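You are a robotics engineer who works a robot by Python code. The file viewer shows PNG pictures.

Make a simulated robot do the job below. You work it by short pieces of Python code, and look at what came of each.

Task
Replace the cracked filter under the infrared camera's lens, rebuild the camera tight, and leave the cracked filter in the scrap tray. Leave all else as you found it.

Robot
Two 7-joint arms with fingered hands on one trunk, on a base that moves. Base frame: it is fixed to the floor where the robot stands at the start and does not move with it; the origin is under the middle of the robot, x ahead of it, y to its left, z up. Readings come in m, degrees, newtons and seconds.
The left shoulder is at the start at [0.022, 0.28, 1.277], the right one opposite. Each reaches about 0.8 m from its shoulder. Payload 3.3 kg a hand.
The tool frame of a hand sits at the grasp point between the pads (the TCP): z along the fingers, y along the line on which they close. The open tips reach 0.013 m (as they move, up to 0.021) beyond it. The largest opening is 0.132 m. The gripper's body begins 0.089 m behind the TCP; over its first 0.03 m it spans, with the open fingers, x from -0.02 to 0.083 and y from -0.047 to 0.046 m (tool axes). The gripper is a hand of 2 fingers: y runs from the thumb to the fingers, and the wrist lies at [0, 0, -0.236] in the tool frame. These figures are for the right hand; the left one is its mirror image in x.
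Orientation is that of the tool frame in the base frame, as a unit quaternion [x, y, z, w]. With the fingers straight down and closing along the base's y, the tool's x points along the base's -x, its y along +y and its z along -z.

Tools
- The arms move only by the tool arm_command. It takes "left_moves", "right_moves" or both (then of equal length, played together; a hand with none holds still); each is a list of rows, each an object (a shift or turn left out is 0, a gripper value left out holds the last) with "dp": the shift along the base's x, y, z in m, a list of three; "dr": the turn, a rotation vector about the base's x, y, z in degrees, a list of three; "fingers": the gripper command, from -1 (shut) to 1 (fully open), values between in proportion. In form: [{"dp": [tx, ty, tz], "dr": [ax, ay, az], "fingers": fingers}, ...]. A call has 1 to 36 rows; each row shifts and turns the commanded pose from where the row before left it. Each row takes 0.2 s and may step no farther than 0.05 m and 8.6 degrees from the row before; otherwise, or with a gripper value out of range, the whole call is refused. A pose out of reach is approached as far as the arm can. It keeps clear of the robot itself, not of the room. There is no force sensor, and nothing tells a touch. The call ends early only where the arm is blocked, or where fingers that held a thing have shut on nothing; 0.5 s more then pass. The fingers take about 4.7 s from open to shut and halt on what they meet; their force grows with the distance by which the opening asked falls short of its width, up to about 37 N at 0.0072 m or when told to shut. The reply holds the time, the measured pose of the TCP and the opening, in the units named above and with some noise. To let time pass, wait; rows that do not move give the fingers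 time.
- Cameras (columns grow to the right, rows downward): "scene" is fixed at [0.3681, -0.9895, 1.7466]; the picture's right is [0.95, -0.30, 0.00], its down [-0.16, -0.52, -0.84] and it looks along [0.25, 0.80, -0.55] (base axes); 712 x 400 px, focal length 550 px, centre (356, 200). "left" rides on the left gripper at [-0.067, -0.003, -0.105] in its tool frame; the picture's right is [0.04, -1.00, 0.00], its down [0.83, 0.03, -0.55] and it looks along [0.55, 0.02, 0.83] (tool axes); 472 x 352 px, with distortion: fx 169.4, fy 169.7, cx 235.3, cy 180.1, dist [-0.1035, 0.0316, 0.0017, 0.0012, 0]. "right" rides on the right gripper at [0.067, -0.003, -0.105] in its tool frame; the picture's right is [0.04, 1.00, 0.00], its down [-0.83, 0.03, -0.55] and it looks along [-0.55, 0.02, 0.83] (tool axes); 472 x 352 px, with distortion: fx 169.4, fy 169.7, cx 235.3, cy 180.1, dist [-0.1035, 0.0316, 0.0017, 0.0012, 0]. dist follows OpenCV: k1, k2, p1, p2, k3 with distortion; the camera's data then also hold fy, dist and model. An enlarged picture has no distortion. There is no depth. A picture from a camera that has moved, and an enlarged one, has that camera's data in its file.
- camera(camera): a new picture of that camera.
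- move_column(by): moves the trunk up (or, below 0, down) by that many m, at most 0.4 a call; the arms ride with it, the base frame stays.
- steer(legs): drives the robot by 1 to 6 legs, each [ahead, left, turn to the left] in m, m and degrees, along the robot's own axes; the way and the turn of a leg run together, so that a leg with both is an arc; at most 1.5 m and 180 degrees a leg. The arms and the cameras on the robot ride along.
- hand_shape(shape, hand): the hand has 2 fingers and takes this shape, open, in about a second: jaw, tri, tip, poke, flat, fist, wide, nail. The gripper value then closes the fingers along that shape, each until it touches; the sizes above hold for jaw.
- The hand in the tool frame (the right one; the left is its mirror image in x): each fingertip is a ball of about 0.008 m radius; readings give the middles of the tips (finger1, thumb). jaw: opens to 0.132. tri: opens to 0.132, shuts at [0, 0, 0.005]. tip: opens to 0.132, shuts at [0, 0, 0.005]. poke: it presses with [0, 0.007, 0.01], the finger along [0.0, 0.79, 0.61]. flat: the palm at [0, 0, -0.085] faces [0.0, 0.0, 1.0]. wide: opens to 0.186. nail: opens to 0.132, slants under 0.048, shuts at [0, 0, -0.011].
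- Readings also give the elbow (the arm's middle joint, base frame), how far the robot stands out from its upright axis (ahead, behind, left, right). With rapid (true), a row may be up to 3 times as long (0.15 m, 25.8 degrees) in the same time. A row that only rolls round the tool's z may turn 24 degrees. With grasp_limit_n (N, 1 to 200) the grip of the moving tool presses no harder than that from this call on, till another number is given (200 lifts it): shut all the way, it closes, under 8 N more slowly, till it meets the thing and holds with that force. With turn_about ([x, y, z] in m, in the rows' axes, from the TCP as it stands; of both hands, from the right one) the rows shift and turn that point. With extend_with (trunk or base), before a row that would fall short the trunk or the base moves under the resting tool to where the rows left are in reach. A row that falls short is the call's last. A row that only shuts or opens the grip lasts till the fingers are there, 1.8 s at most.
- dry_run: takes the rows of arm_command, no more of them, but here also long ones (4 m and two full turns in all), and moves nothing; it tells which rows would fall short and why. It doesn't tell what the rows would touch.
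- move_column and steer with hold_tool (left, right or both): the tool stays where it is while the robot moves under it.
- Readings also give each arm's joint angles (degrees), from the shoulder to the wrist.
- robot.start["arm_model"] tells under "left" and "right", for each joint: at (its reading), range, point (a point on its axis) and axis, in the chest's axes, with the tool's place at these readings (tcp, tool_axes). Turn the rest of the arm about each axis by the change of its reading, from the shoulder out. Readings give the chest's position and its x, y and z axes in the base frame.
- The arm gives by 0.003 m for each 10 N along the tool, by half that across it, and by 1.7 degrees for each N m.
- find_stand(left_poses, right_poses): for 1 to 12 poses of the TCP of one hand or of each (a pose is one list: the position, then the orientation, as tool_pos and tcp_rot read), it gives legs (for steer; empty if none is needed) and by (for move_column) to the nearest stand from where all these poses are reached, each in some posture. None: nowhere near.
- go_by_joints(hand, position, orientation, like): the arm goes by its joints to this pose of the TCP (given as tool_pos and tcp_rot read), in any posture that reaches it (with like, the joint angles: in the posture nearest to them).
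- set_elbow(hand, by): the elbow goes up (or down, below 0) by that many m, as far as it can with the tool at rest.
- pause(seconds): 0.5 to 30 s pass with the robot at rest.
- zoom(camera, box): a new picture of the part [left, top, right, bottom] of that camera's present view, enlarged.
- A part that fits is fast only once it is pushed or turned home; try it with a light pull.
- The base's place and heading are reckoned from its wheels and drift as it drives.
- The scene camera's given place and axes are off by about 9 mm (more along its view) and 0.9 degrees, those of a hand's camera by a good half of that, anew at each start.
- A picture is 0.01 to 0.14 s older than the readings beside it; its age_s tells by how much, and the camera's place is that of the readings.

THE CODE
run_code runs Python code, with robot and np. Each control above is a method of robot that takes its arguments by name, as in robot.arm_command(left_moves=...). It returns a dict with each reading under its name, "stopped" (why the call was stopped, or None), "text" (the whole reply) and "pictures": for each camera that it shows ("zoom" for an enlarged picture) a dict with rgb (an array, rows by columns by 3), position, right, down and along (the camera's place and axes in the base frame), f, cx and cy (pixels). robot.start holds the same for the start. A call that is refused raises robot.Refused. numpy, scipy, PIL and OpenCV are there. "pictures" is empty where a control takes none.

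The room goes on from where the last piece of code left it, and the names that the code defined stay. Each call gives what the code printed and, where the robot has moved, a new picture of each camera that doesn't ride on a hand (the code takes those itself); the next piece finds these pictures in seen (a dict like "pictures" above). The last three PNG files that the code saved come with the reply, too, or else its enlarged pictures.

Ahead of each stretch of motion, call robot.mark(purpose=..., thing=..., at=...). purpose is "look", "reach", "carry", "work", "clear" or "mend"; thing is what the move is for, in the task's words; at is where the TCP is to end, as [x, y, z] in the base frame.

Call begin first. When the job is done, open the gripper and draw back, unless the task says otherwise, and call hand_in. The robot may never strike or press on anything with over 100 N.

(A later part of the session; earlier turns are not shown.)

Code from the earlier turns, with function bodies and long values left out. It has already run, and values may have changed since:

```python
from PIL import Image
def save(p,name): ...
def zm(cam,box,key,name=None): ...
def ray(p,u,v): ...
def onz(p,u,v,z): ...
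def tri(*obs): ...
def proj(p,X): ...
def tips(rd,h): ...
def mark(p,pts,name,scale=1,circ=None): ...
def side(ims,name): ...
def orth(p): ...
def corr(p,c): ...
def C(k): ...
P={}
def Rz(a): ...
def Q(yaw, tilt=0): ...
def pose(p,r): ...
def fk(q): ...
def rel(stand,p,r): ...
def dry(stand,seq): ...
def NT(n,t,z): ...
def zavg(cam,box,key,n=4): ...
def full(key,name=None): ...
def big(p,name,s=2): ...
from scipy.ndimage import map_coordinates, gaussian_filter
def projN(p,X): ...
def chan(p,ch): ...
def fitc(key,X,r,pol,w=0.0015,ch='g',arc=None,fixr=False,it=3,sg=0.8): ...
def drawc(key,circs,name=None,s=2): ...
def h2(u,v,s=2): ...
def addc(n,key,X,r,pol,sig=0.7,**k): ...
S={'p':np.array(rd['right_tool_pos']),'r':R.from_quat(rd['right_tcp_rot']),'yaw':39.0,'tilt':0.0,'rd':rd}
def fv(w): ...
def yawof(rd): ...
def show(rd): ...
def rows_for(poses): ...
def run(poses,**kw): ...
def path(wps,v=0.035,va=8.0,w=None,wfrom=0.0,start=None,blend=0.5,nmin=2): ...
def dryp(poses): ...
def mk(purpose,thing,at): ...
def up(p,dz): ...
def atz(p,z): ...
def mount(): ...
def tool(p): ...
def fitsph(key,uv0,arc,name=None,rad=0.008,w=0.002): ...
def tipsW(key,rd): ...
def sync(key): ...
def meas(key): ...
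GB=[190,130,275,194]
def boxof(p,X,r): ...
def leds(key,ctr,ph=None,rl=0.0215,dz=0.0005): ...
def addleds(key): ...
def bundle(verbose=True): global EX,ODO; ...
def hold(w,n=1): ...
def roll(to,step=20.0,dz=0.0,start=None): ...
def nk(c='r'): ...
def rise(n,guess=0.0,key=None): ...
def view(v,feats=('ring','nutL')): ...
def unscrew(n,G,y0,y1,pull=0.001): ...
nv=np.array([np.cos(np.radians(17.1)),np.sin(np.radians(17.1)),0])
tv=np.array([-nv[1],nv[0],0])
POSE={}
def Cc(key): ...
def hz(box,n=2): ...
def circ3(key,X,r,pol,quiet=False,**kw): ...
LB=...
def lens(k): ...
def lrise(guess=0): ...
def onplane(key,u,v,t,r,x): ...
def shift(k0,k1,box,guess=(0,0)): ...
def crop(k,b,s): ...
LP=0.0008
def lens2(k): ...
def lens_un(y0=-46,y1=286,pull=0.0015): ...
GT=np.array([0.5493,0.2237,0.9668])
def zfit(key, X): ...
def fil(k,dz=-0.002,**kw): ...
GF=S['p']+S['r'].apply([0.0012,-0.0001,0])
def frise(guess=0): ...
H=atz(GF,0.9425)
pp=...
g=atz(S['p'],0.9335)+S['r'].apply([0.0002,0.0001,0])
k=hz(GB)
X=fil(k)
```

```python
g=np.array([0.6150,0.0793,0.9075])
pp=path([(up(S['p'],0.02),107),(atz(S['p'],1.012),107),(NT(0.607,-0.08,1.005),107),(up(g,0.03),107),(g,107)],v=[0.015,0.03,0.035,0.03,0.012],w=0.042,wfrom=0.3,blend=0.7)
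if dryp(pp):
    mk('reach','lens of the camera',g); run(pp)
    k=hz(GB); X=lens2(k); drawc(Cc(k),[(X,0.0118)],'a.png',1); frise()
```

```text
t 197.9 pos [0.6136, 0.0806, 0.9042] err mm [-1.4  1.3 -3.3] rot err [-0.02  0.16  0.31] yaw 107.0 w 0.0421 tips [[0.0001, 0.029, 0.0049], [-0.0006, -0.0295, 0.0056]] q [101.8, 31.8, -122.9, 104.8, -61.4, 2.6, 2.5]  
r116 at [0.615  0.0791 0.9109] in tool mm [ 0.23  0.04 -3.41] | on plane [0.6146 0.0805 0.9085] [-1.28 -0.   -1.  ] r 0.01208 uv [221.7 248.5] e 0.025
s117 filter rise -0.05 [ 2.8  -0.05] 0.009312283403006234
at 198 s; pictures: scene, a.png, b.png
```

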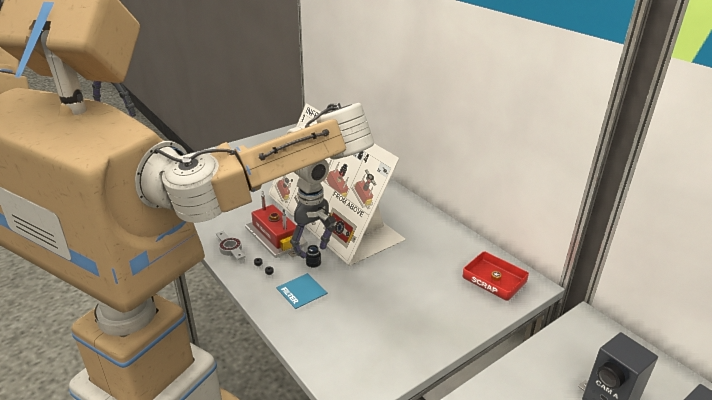

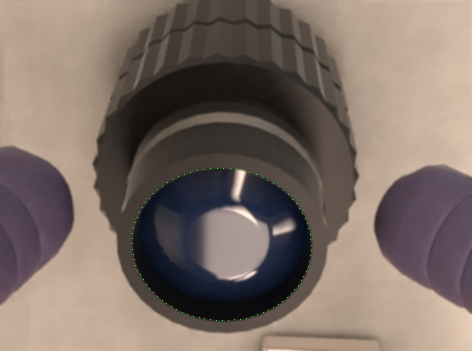

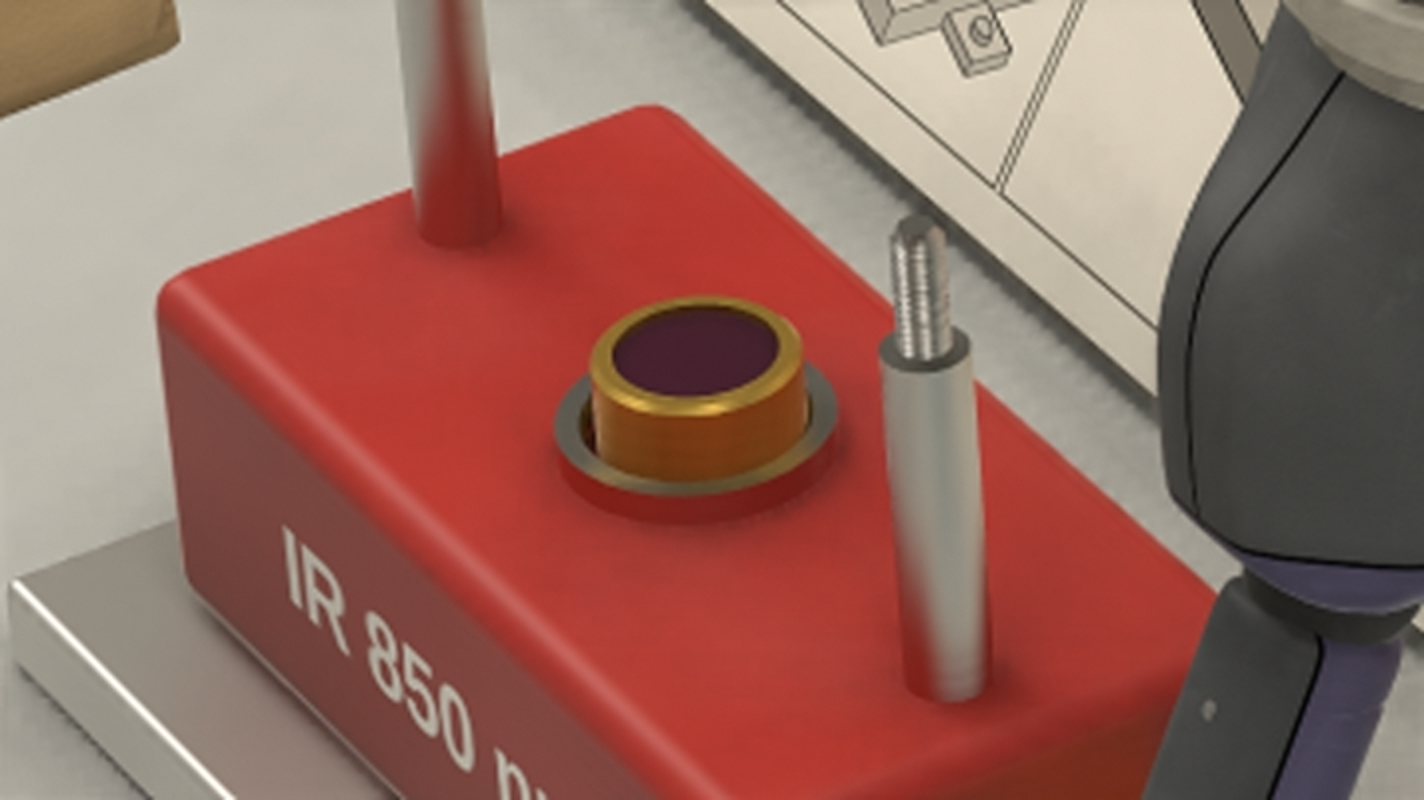

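```python
g=up(S['p'],0.0018)
run([(g,107,0,0.035),(g,107,0,0.0)],grasp_limit_n=15)
k=hz(GB); X=lens2(k)
H=atz(GT,0.983)
pp=path([(up(g,0.015),107),(atz(g,1.035)+0.01*tv,180),(atz(GT,1.045),275),(up(H,0.02),286),(H,286)],v=[0.01,0.028,0.025,0.018,0.008],va=17,blend=0.7)
print(len(pp))
if dryp(pp):
    mk('carry','lens of the camera',GT); run(pp,rapid=True)
    k=hz(GB); X=lens2(k); k2=hz(LB); print(k,k2)
    Xc=circ3(k2,atz(S['p'],0.9235),0.016,1,ch='red',w=0.002,it=5,arc=np.r_[-40:41:3]+106,fixr=True)
    drawc(Cc(k2),[(X,0.0118),(up(X,-0.019),0.0195),(up(X,-0.047),0.0195),(Xc,0.016)],'a.png',2); lrise(0.016)
```

```text
t 199.5 pos [0.6133, 0.0794, 0.9064] err mm [-1.7  0.1 -2.9] rot err [-0.02  0.16  0.31] yaw 107 w 0.024 tips [[-0.0001, 0.019, 0.0045], [-0.0004, -0.0194, 0.0044]] q [102.0, 31.9, -122.8, 104.9, -61.6, 2.7, 2.5]  
r118 at [0.6147 0.079  0.9113] in tool mm [ 0.25  0.37 -2.  ] | on plane [0.6146 0.0795 0.9103] [-0.36  0.35 -1.  ] r 0.01191 uv [224.5 242.8] e 0.03
18
t 203.4 pos [0.546, 0.2237, 0.9805] err mm [-3.3  0.  -2.5] rot err [-0.05 -0.25  0.1 ] yaw 286.0 w 0.0239 tips [[-0.0001, 0.019, 0.0045], [-0.0004, -0.0194, 0.0044]] q [118.1, -1.5, -133.1, 89.4, -46.4, 27.6, -155.9]  
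r119 at [0.5496 0.2241 0.985 ] in tool mm [ 0.29  0.4  -2.03] | on plane [0.5498 0.2235 0.984 ] [-0.35  0.38 -1.  ] r 0.01192 uv [224.7 242.8] e 0.027
r119 r120
r120 at [0.5502 0.2245 0.9235] in tool mm [ 0.51  1.13 59.5 ] | on plane [0.5502 0.2245 0.9235] [ 0.51  1.13 59.5 ] r 0.016 uv [240.  118.2] e 0.047
s121 lens rise 15.48 [ -6.71 -49.18]
at 203 s; pictures: scene, a.png, b.png
```

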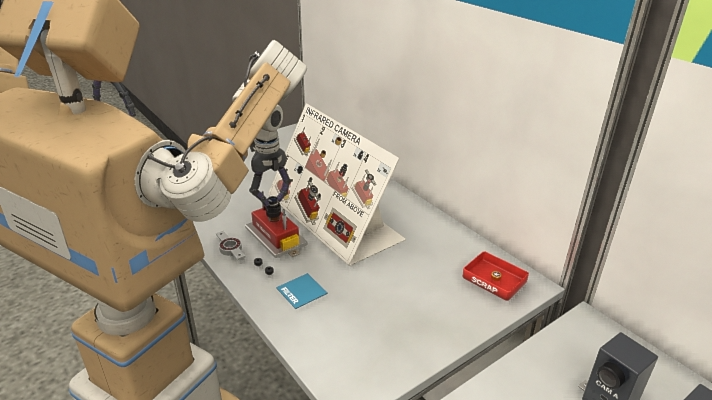

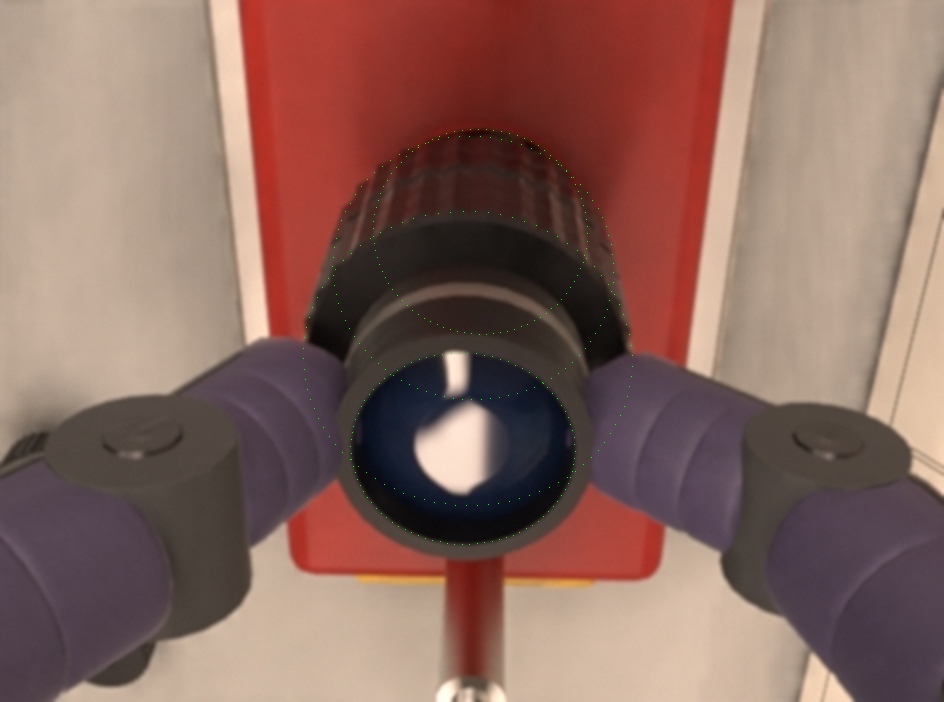

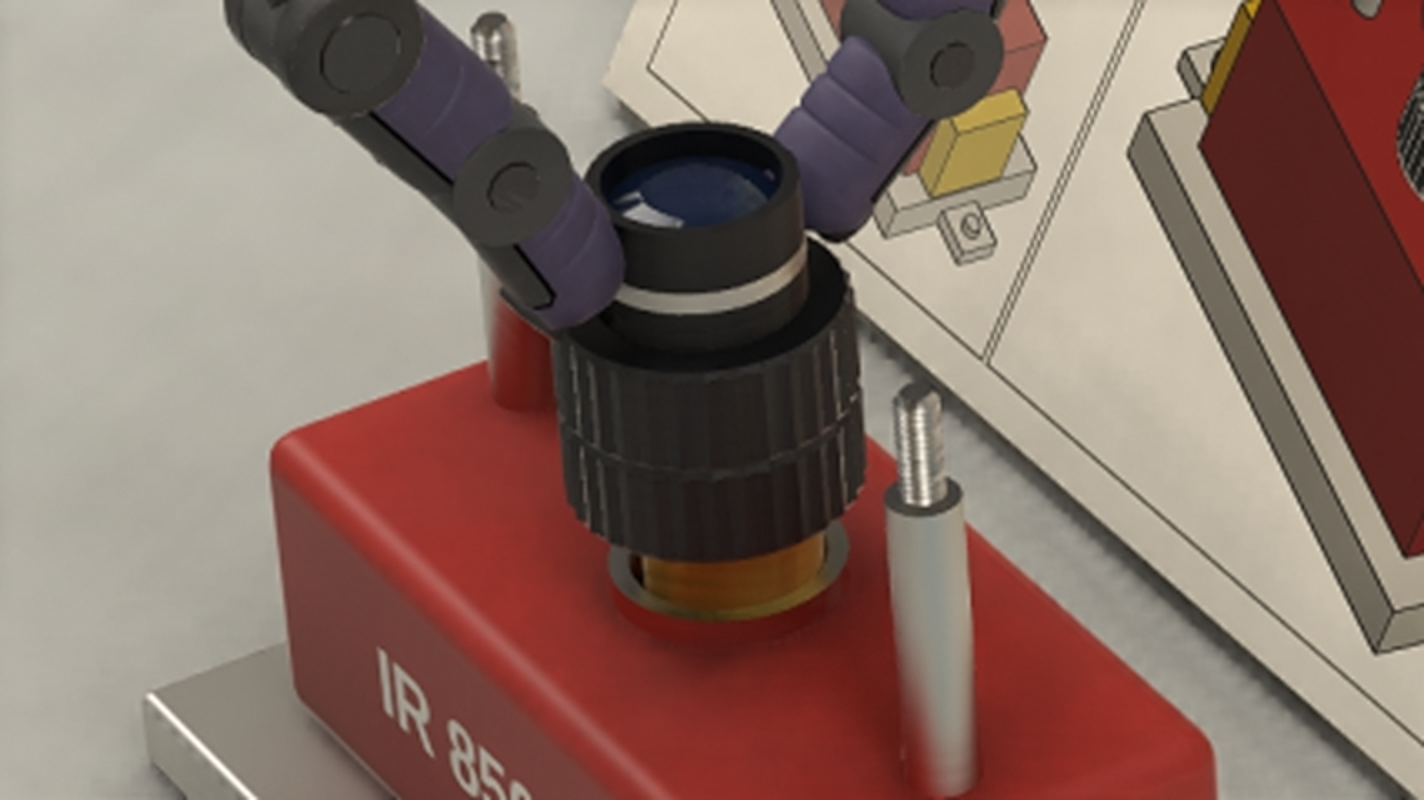

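```python
g=S['p']+[0.0009,0.0001,-0.0100]
run(path([(g,286)],v=0.004))
k=hz(GB); X=lens2(k); ks=lrise(0.005)
side([big('r88',None,1),big('r90',None,1),big(k,None,1)],'a.png')
for ref in('r88','r90'): print(ref,shift(ref,k,(195,330,260,349)),shift(ref,k,(20,20,75,120)),shift(ref,k,(385,305,425,335)))
X=atz(P['ring'],0.9665);print(proj(C(ks),up(X,0.001))-proj(C(ks),X))
print('bottom',shift('slens',ks,(335,318,400,335),(0,-17)),shift('slens',ks,(280,225,296,280),(-1,-17)),'band',shift('slens',ks,(330,185,415,210),(-1,-17)))
```

```text
t 204.5 pos [0.547, 0.225, 0.9713] err mm [-3.2  1.2 -1.7] rot err [-0.05 -0.25  0.1 ] yaw 286.0 w 0.0239 tips [[-0.0001, 0.019, 0.0045], [-0.0004, -0.0194, 0.0044]] q [116.7, -2.0, -133.7, 88.6, -46.0, 26.7, -156.0]  
r122 at [0.5505 0.2242 0.975 ] in tool mm [ 0.28  0.39 -2.02] | on plane [0.5507 0.2236 0.974 ] [-0.35  0.38 -1.  ] r 0.01192 uv [224.7 242.8] e 0.029
s123 lens rise 6.43 [ -2.53 -20.45]
r88 [ 3.58 -1.41  1.1  -1.62] [ 4.94  1.58  0.99 15.33] [ 0.9  -0.14  1.03 11.33]
r90 [0.1  2.   1.03 1.46] [-3.32 -7.75  1.01  4.95] [-0.56  1.55  1.03  3.52]
[-0.2852 -3.1909]
bottom [ -0.61 -18.72   1.37 -11.18] [ -2.49 -12.45   1.29 -15.56] band [ -2.52 -20.15   0.93   2.21]
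at 205 s; pictures: scene, b.png, a.png
```

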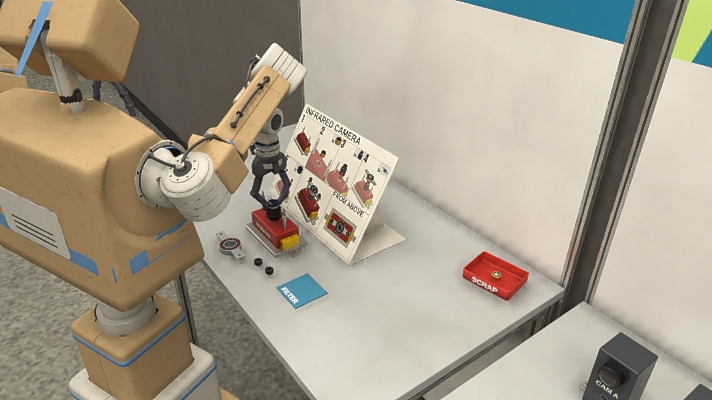

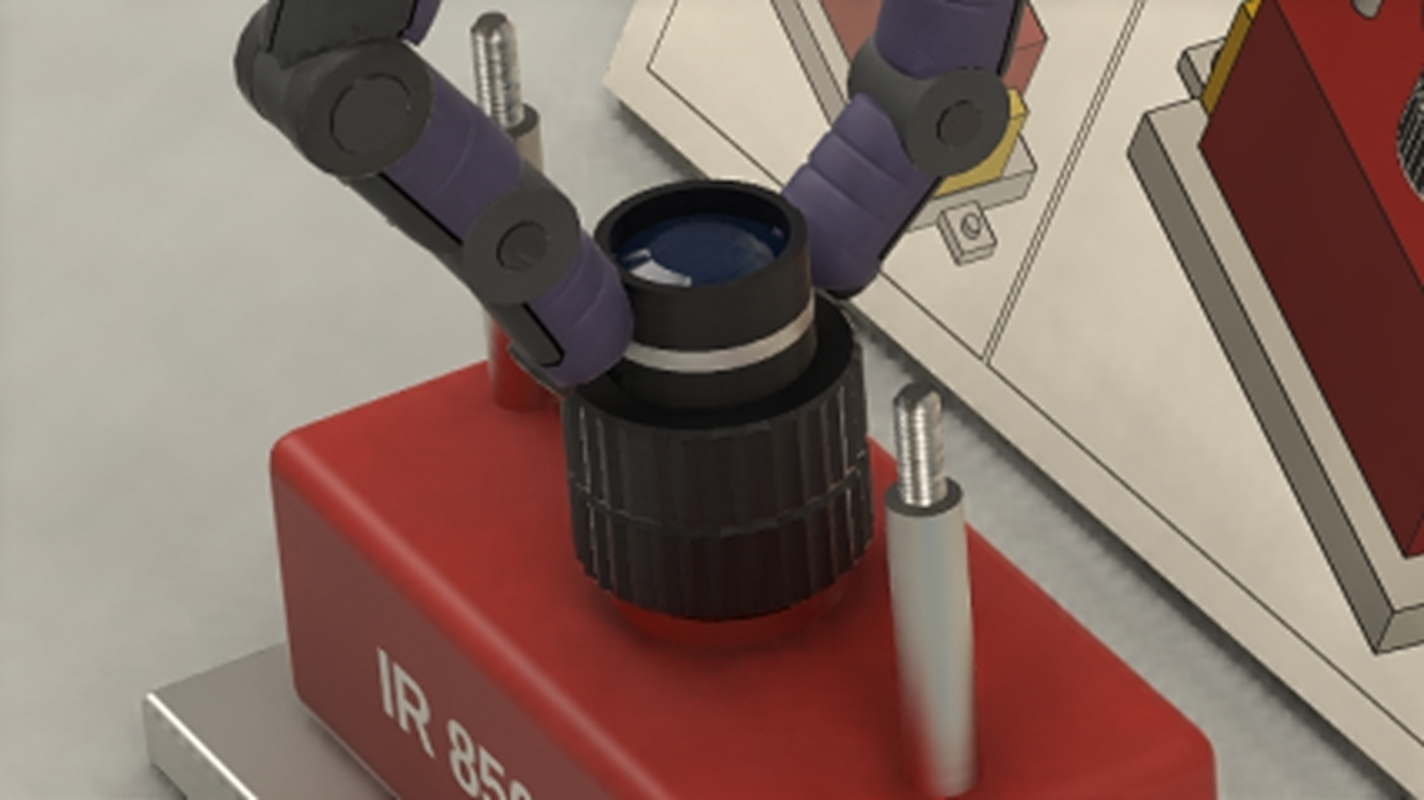

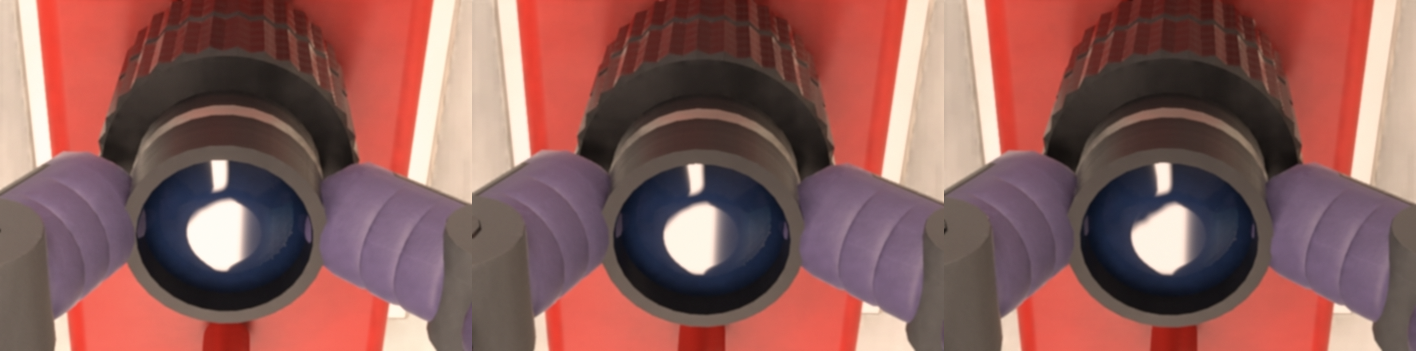

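```python
g=S['p']+[0.0001,0,-0.0048]
mk('work','lens of the camera',g)
run(path([(g,286)],v=0.0025))
k=hz(GB); X=lens2(k); ks=lrise(0.003)
```

```text
t 205.3 pos [0.5479, 0.2267, 0.9674] err mm [-2.4  2.9 -0.8] rot err [-0.05 -0.25  0.1 ] yaw 286.0 w 0.0238 tips [[-0.0001, 0.019, 0.0045], [-0.0004, -0.0194, 0.0044]] q [116.1, -2.1, -134.0, 88.2, -45.8, 26.4, -156.1]  
r124 at [0.5504 0.224  0.9702] in tool mm [ 0.21  0.16 -2.  ] | on plane [0.5505 0.2234 0.9692] [-0.41  0.14 -1.  ] r 0.01191 uv [222.9 243.1] e 0.028
s125 lens rise 2.43 [-0.46 -7.76]
at 205 s; pictures: scene, b.png
```

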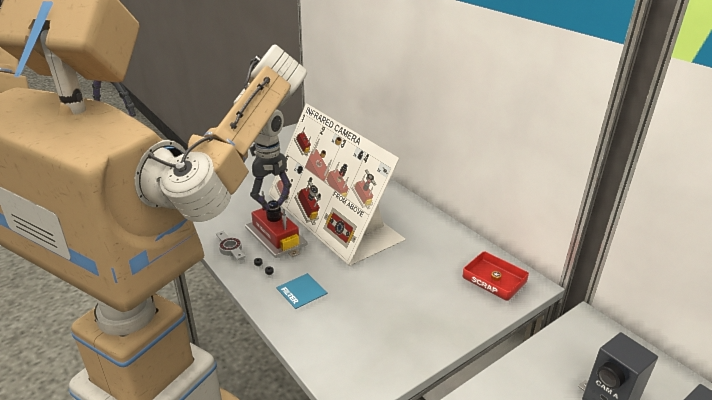

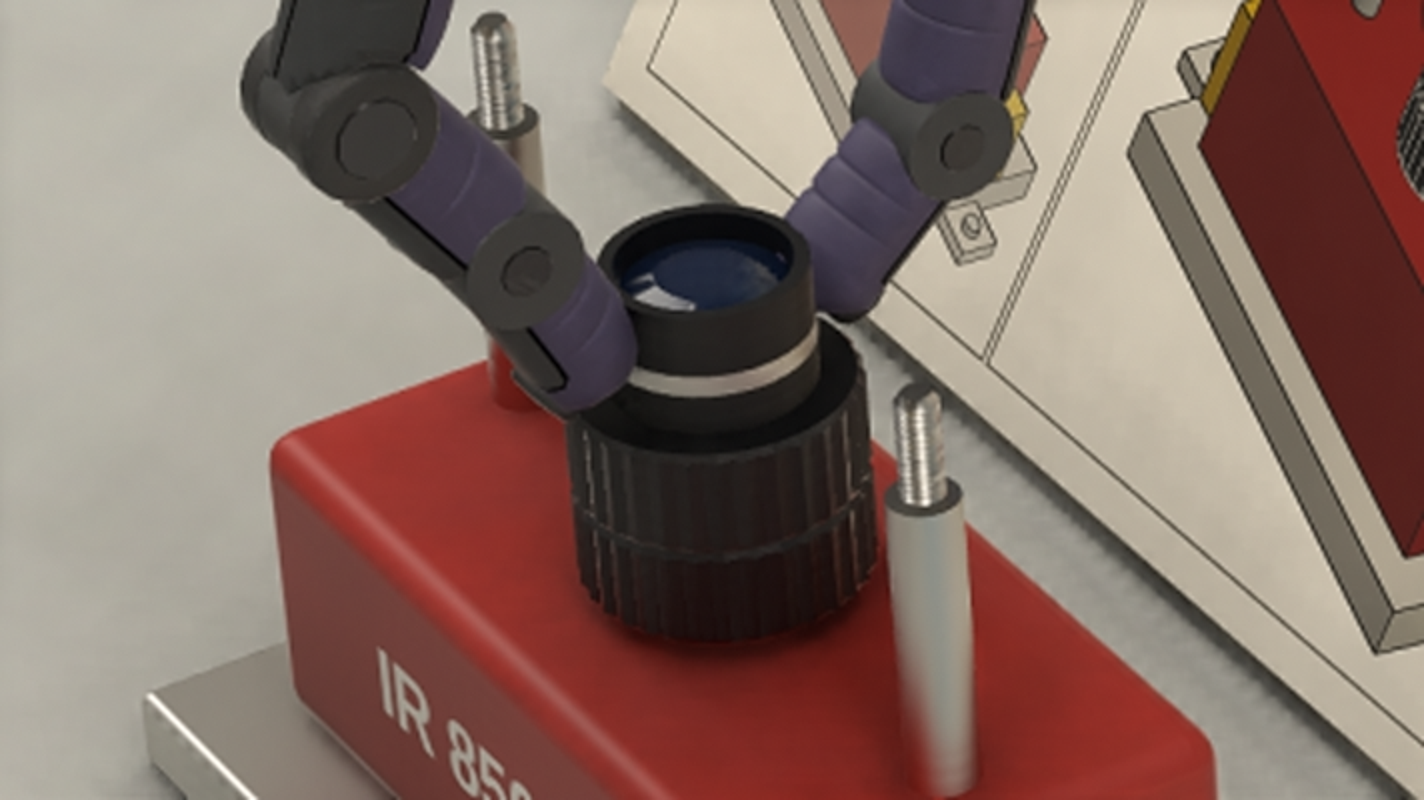

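```python
g=np.array([0.5496,0.2237,S['p'][2]-0.0006])
mk('work','lens of the camera',g)
pp=[(g,280,0,None)]+roll(-46,step=20,start=(g,280))
if dryp(pp):
    run(pp); k=hz(GB); X=lens2(k); big(k,'a.png',1); ks=lrise(0.002); big(ks,'b.png',1)
```

```text
t 209.3 pos [0.5479, 0.2265, 0.9669] err mm [-1.7  2.8 -0.7] rot err [-0.04 -0.11  0.1 ] yaw -46.0 w 0.0232 tips [[-0.0001, 0.019, 0.0045], [-0.0004, -0.0194, 0.0044]] q [101.0, 5.2, -107.2, 81.3, -75.4, 12.4, 161.2]  
r126 at [0.5494 0.2241 0.9696] in tool mm [ 0.45  0.18 -2.01] | on plane [0.5498 0.2237 0.9686] [-0.17  0.17 -1.  ] r 0.01191 uv [223.1 241.6] e 0.027
s127 lens rise 1.66 [-0.15 -5.33]
at 209 s; pictures: scene, a.png, b.png
```

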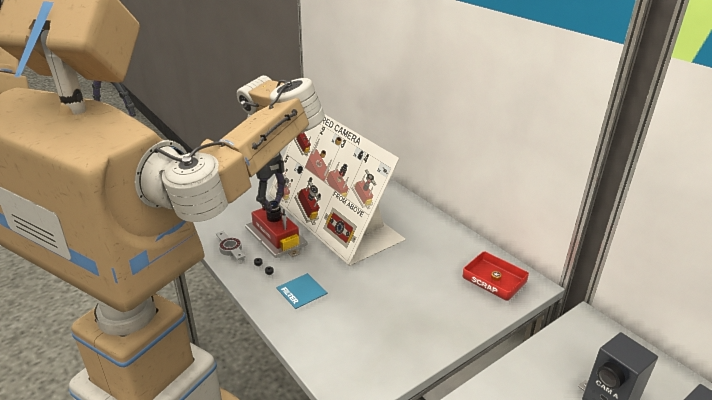

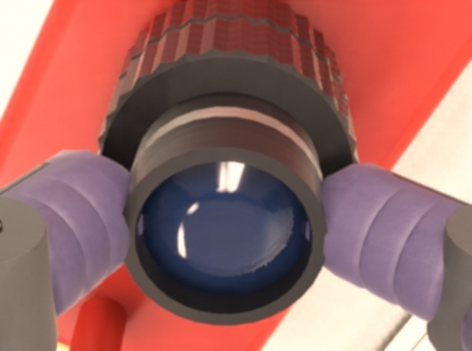

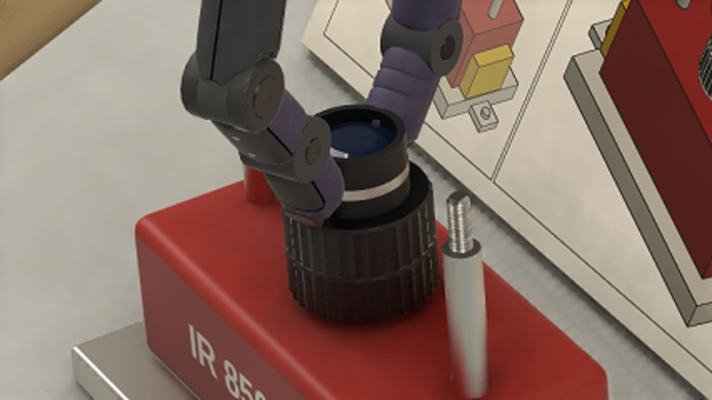

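```python
GT=np.array([0.5494,0.2237,0.9668])
def lens_in(h,y0=286,y1=-46,force=15,step=22):
    p=up(GT,h); h1=h-(y0-y1)/360*LP
    mk('work','lens of the camera',up(GT,h1))
    run([(p,S['yaw'],0,0.038)]+[(p,S['yaw'],0,0.038)]*2+roll(y0,step=23.5,start=(p,S['yaw']))+[(p,y0,0,0.0)],grasp_limit_n=force)
    q=up(GT,h1)
    run([(q,y0-7,0,None)]+roll(y1,step=step,start=(q,y0-7)))
    print('expected',h1*1000); k=hz(GB); lens2(k); big(k,'a.png',1); k=lrise(h1); big(k,'b.png',1); return h1
def lens_in(h,y0=286,y1=-46,force=15,step=22):
    p=up(GT,h); h1=h-(y0-y1)/360*LP; y=S['yaw']
    mk('work','lens of the camera',up(GT,h1))
    run(hold(0.038)+[(p,y+7,0,None)]+roll(y0,step=23.5,start=(p,y+7))+[(p,y0,0,0.0)],grasp_limit_n=force)
    q=up(GT,h1)
    run([(q,y0-7,0,None)]+roll(y1,step=step,start=(q,y0-7)))
    print('expected',h1*1000); k=hz(GB); lens2(k); big(k,'a.png',1); k=lrise(h1); big(k,'b.png',1); return h1
h=lens_in(0.00167); h=lens_in(h)
```

```text
t 214.8 pos [0.5478, 0.2251, 0.9652] err mm [-1.6  1.4 -3.3] rot err [-0.3  -0.21 -0.06] yaw 286 w 0.0248 tips [[-0.0001, 0.019, 0.0045], [-0.0004, -0.0194, 0.0044]] q [115.6, -2.0, -133.4, 88.0, -46.8, 26.3, -156.6]  
t 218.8 pos [0.5481, 0.225, 0.9648] err mm [-1.3  1.3 -2.9] rot err [-0.24 -0.27  0.2 ] yaw -46.0 w 0.0237 tips [[-0.0001, 0.019, 0.0045], [-0.0004, -0.0194, 0.0044]] q [102.2, 4.8, -109.1, 81.9, -73.8, 13.6, 162.0]  
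expected 0.9322222222222222
r128 at [0.5492 0.2245 0.9691] in tool mm [ 0.74  0.43 -1.41] | on plane [0.5494 0.2244 0.9687] [ 0.49  0.43 -1.  ] r 0.01185 uv [225.2 237.4] e 0.015
s129 lens rise 0.96 [ 0.66 -3.16]
t 224.4 pos [0.5475, 0.225, 0.9652] err mm [-1.9  1.3 -2.5] rot err [ 0.05 -0.32 -0.31] yaw 286 w 0.024 tips [[-0.0002, 0.0203, 0.0048], [-0.0004, -0.0194, 0.0044]] q [116.6, -2.5, -134.9, 88.8, -44.5, 26.4, -155.1]  
t 228.1 pos [0.5477, 0.225, 0.9655] err mm [-1.7  1.3 -1.5] rot err [ 0.02 -0.26 -0.16] yaw -46.0 w 0.0229 tips [[-0.0001, 0.019, 0.0051], [-0.0005, -0.0192, 0.0042]] q [101.3, 5.1, -107.9, 81.9, -74.8, 12.4, 161.9]  
expected 0.19444444444444436
r130 at [0.5493 0.2246 0.968 ] in tool mm [ 0.72  0.58 -0.98] | on plane [0.5493 0.2246 0.968 ] [ 0.73  0.58 -1.  ] r 0.0118 uv [226.4 236. ] e 0.028
s131 lens rise 0.18 [ 0.55 -0.62]
at 228 s; pictures: scene, a.png, b.png
```

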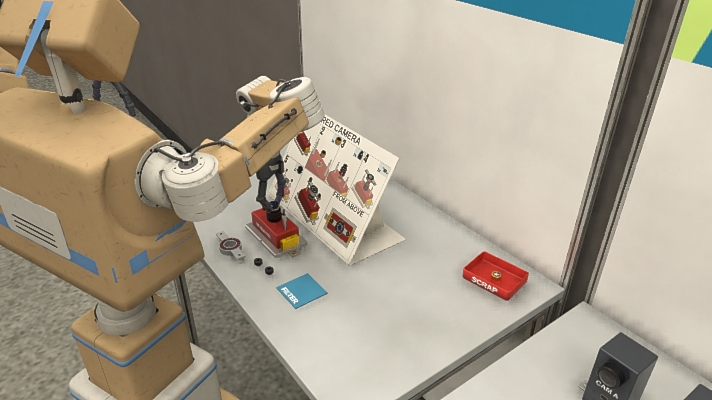

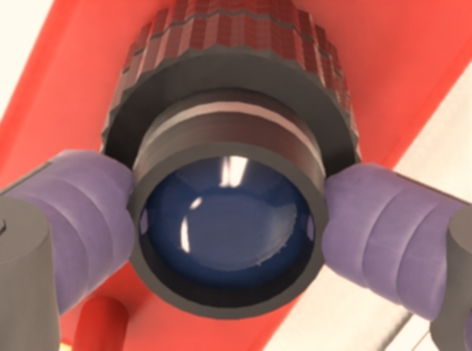

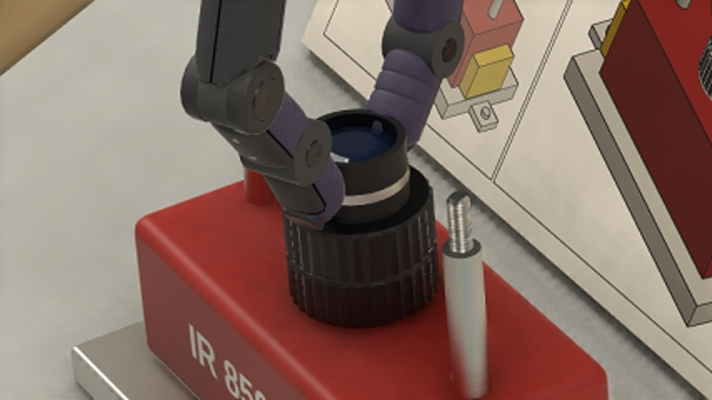

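```python
p=up(GT,0.0001); y=S['yaw']
mk('work','lens of the camera',p)
run(hold(0.038)+[(p,y+7,0,None)]+roll(210,step=23.5,start=(p,y+7))+[(p,210,0,0.0)],grasp_limit_n=20)
ka=hz(LB)
run(roll(122,step=11)); kb=hz(LB); s1_=lrise(0)
run(roll(107,step=5)); kc=hz(LB); s2_=lrise(0)
side([crop(k,(150,50,320,190),3) for k in(ka,kb,kc)],'a.png')
side([crop(k,(270,150,450,340),3) for k in('slens',s1_,s2_)],'c.png')
```

```text
t 232.9 pos [0.5476, 0.2251, 0.9643] err mm [-1.8  1.4 -2.6] rot err [-0.25  0.05 -0.09] yaw 210 w 0.0234 tips [[-0.0002, 0.0182, 0.005], [0.0005, -0.0196, 0.0044]] q [112.8, 0.0, -128.6, 86.8, -52.5, 24.2, -83.7]  
t 234.9 pos [0.5474, 0.2263, 0.966] err mm [-2.   2.6 -0.9] rot err [0.06 0.1  0.1 ] yaw 122.0 w 0.0234 tips [[-0.0002, 0.0182, 0.005], [0.0005, -0.0196, 0.0044]] q [103.5, 4.7, -112.0, 82.9, -70.4, 15.2, -4.8]  
s134 lens rise -0.01 [-0.02  0.03]
t 235.9 pos [0.5482, 0.2215, 0.9656] err mm [-1.2 -2.2 -1.3] rot err [-0.   -0.   -0.01] yaw 107.0 w 0.0234 tips [[0.0001, 0.0187, 0.0043], [0.0005, -0.0196, 0.0044]] q [103.6, 4.7, -112.1, 82.9, -70.6, 15.3, 10.2]  
s136 lens rise 0.0 [-0.08 -0.  ]
at 236 s; pictures: scene, b.png, a.png, c.png
```

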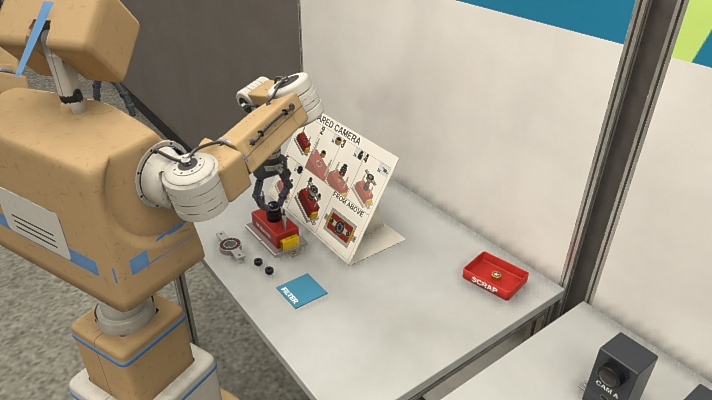

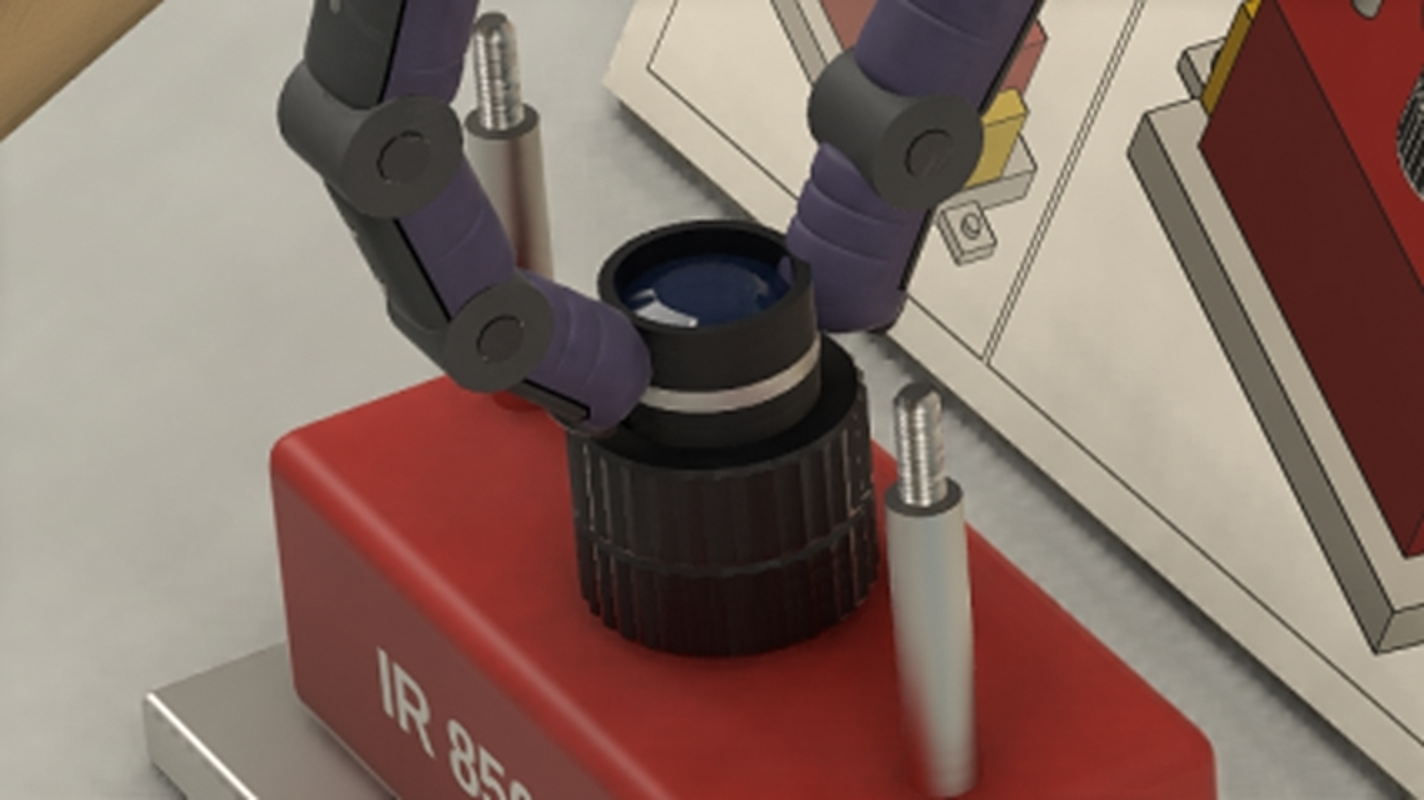

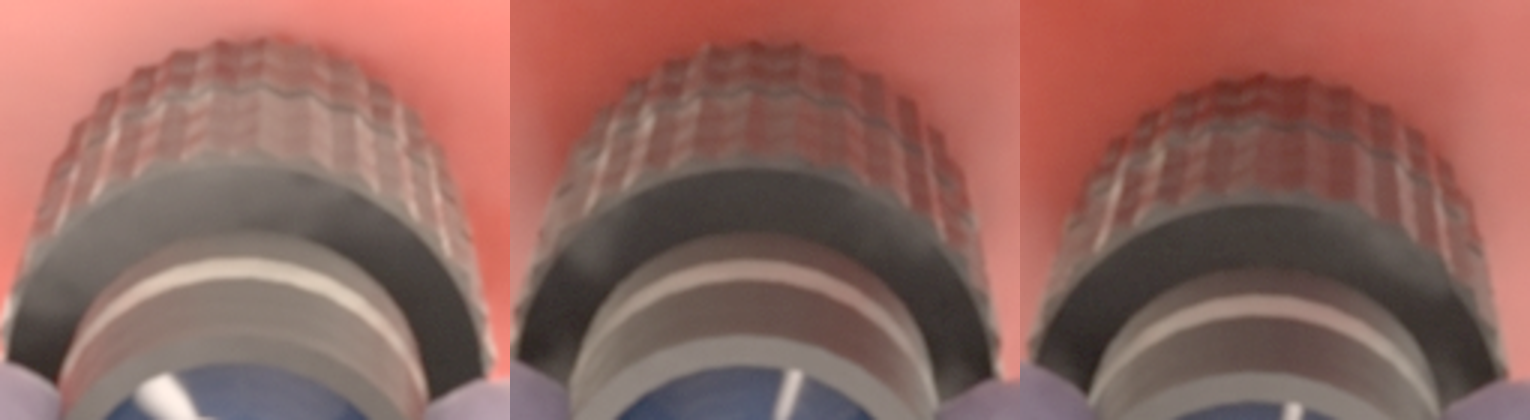

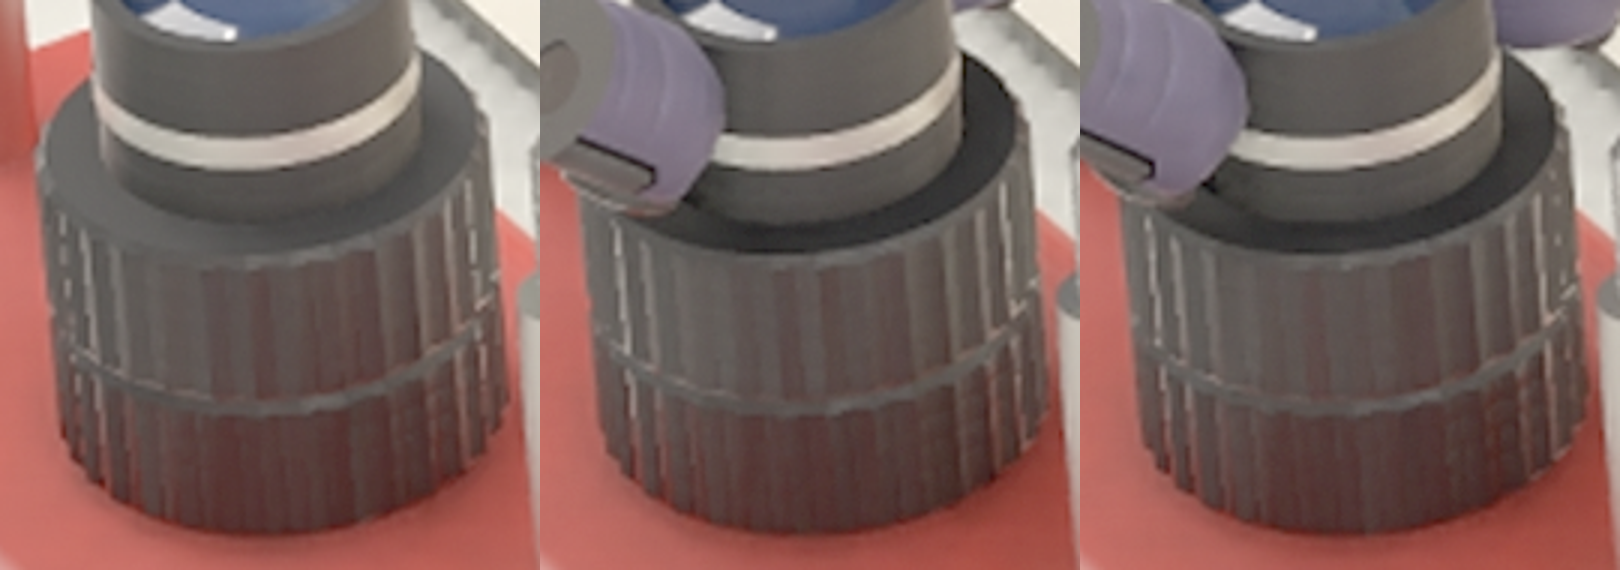

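```python
def prof(p,ctr,r,zs,an):
    g=chan(p,'g'); a=np.radians(an); out=[]
    for z in zs:
        uv=projN(p,atz(ctr,z)+r*np.stack([np.cos(a),np.sin(a),0*a],1)); out.append(map_coordinates(g,[uv[:,1],uv[:,0]],order=3))
    return np.array(out)
def phase(pr,an,N):
    v=np.log(pr.mean(0)+5); v=v-gaussian_filter(v,24); c=(v*np.hanning(len(v))*np.exp(1j*N*np.radians(an))).sum(); return round(np.degrees(np.angle(c))/N,2),round(abs(c),2)
an=np.arange(200,325,0.25)
rows=[]
for k in('slens','s79','s131','s134','s136'):
    pr=prof(C(k),P['ring'],0.0195,np.linspace(0.934,0.944,30),an); rows.append(pr); print(k,[(N,phase(pr,an,N)) for N in(32,36,40)])
Image.fromarray(np.clip(np.vstack(rows)*4,0,255).astype(np.uint8)).resize((1500,450)).save('a.png')
rows=[]
for k,y in((ka,210),(kb,122),(kc,107)):
    X=circ3(k,up(POSE[k][0],0.001)+(POSE[k][1].apply([-0.003,0,0]) if k==kc else 0),0.0118,1,w=0.0012,it=5,arc=np.r_[-70:71:4,110:251:4]+y)
    an2=np.arange(-55,55,0.25)+y+180; pr=prof(Cc(k),X,0.0195,X[2]-np.linspace(0.022,0.031,30),an2); rows.append(pr); print(k,[(N,phase(pr,an2,N)) for N in(32,36,40)])
Image.fromarray(np.clip(np.vstack(rows)*3,0,255).astype(np.uint8)).resize((1320,270)).save('b.png')
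k=hz(GB); big(k,'c.png',1)
```

```text
slens [(32, (np.float64(3.17), np.float64(0.37))), (36, (np.float64(0.64), np.float64(4.43))), (40, (np.float64(3.08), np.float64(0.57)))]
s79 [(32, (np.float64(1.66), np.float64(0.82))), (36, (np.float64(0.88), np.float64(7.45))), (40, (np.float64(1.73), np.float64(1.03)))]
s131 [(32, (np.float64(2.34), np.float64(3.58))), (36, (np.float64(0.9), np.float64(6.62))), (40, (np.float64(1.74), np.float64(1.97)))]
s134 [(32, (np.float64(-1.7), np.float64(0.89))), (36, (np.float64(-2.45), np.float64(6.24))), (40, (np.float64(-2.27), np.float64(1.02)))]
s136 [(32, (np.float64(2.09), np.float64(0.82))), (36, (np.float64(4.24), np.float64(3.95))), (40, (np.float64(-3.44), np.float64(1.61)))]
r132 at [0.5529 0.2258 0.9751] in tool mm [ 4.12 -0.08 -8.25] | on plane [0.549  0.2237 0.9679] [-0.36 -0.23 -1.  ] r 0.01268 uv [228.4 226.6] e 0.116
r132 [(32, (np.float64(-5.0), np.float64(8.18))), (36, (np.float64(4.4), np.float64(4.03))), (40, (np.float64(-1.99), np.float64(5.83)))]
r133 at [0.55   0.2231 0.968 ] in tool mm [ 0.88 -0.2  -1.06] | on plane [0.55   0.2231 0.9679] [ 0.84 -0.2  -1.  ] r 0.01181 uv [228.7 221.8] e 0.026
r133 [(32, (np.float64(-5.6), np.float64(4.29))), (36, (np.float64(0.39), np.float64(6.95))), (40, (np.float64(-1.61), np.float64(0.55)))]
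r135 at [0.549  0.2254 0.9681] in tool mm [-1.75 -0.08 -1.21] | on plane [0.5489 0.2255 0.9679] [-1.89 -0.09 -1.  ] r 0.01182 uv [228.9 232.7] e 0.029
r135 [(32, (np.float64(-5.23), np.float64(1.52))), (36, (np.float64(-4.0), np.float64(10.07))), (40, (np.float64(0.28), np.float64(0.28)))]
at 236 s; pictures: a.png, b.png, c.png
```

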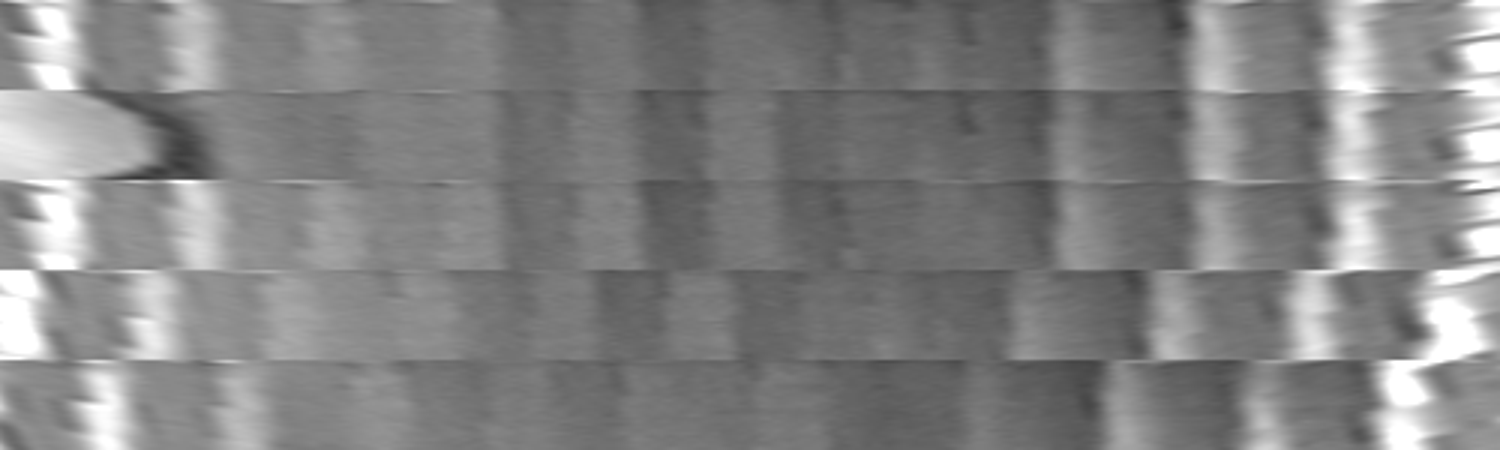

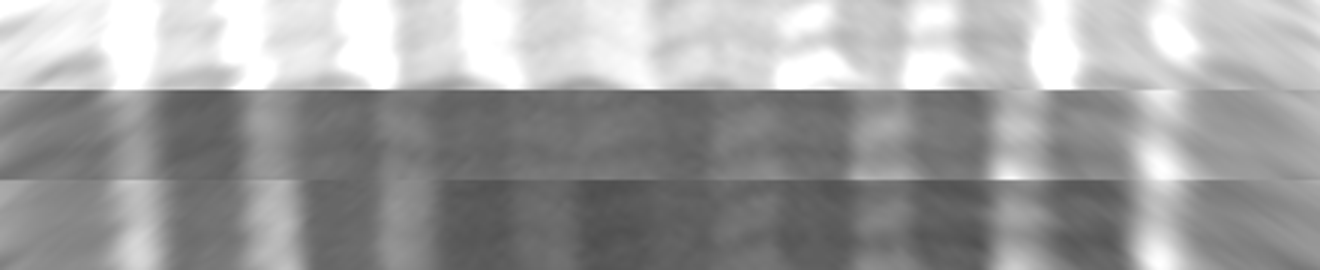

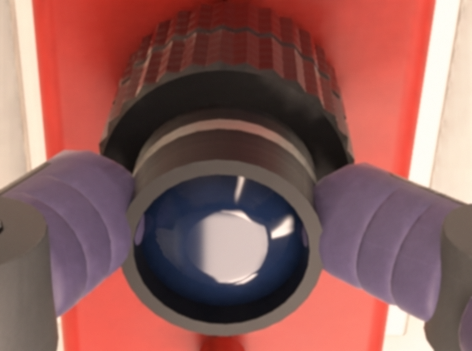

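```python
def kshift(k0,k1,ctr,r,zs,an,per):
    a=prof(C(k0),ctr,r,zs,an).mean(0); a=a-gaussian_filter(a,20); best=[]
    ds=np.arange(-per/2,per/2,0.1)
    for d in ds:
        b=prof(C(k1),ctr,r,zs,an+d).mean(0); b=b-gaussian_filter(b,20); best.append(a@b/np.linalg.norm(a)/np.linalg.norm(b))
    return round(ds[np.argmax(best)],1),round(max(best),2)
LZ=np.linspace(0.934,0.944,12)
print(kshift('s134','s136',P['ring'],0.0195,LZ,an,11.25))
run(hold(0.0)+roll(102,step=2.5),grasp_limit_n=28)
ks=lrise(0); print(kshift('s136',ks,P['ring'],0.0195,LZ,an,11.25)); big(ks,'b.png',1)
k=hz(GB); big(k,'a.png',1); circ3(k,up(S['p'],0.001)+S['r'].apply([-0.002,0,0]),0.0118,1,w=0.0015,it=5,arc=np.r_[-70:71:4,110:251:4]+102)
```

```text
(np.float64(-3.9), np.float64(0.97))
t 236.8 pos [0.5483, 0.2229, 0.9657] err mm [-1.1 -0.8 -1.2] rot err [-0.03  0.32  0.5 ] yaw 102.0 w 0.0229 tips [[-0.0005, 0.0179, 0.0049], [0.0005, -0.0196, 0.0044]] q [103.1, 4.8, -111.2, 82.5, -71.4, 15.1, 14.3]  
s138 lens rise 0.0 [-0.09 -0.  ]
(np.float64(-0.0), np.float64(0.99))
r139 at [0.5494 0.2245 0.9685] in tool mm [-0.74 -0.12 -1.57] | on plane [0.5493 0.2248 0.9679] [-1.1  -0.13 -1.  ] r 0.01186 uv [220.8 247.3] e 0.028
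at 237 s; pictures: scene, b.png, a.png
```

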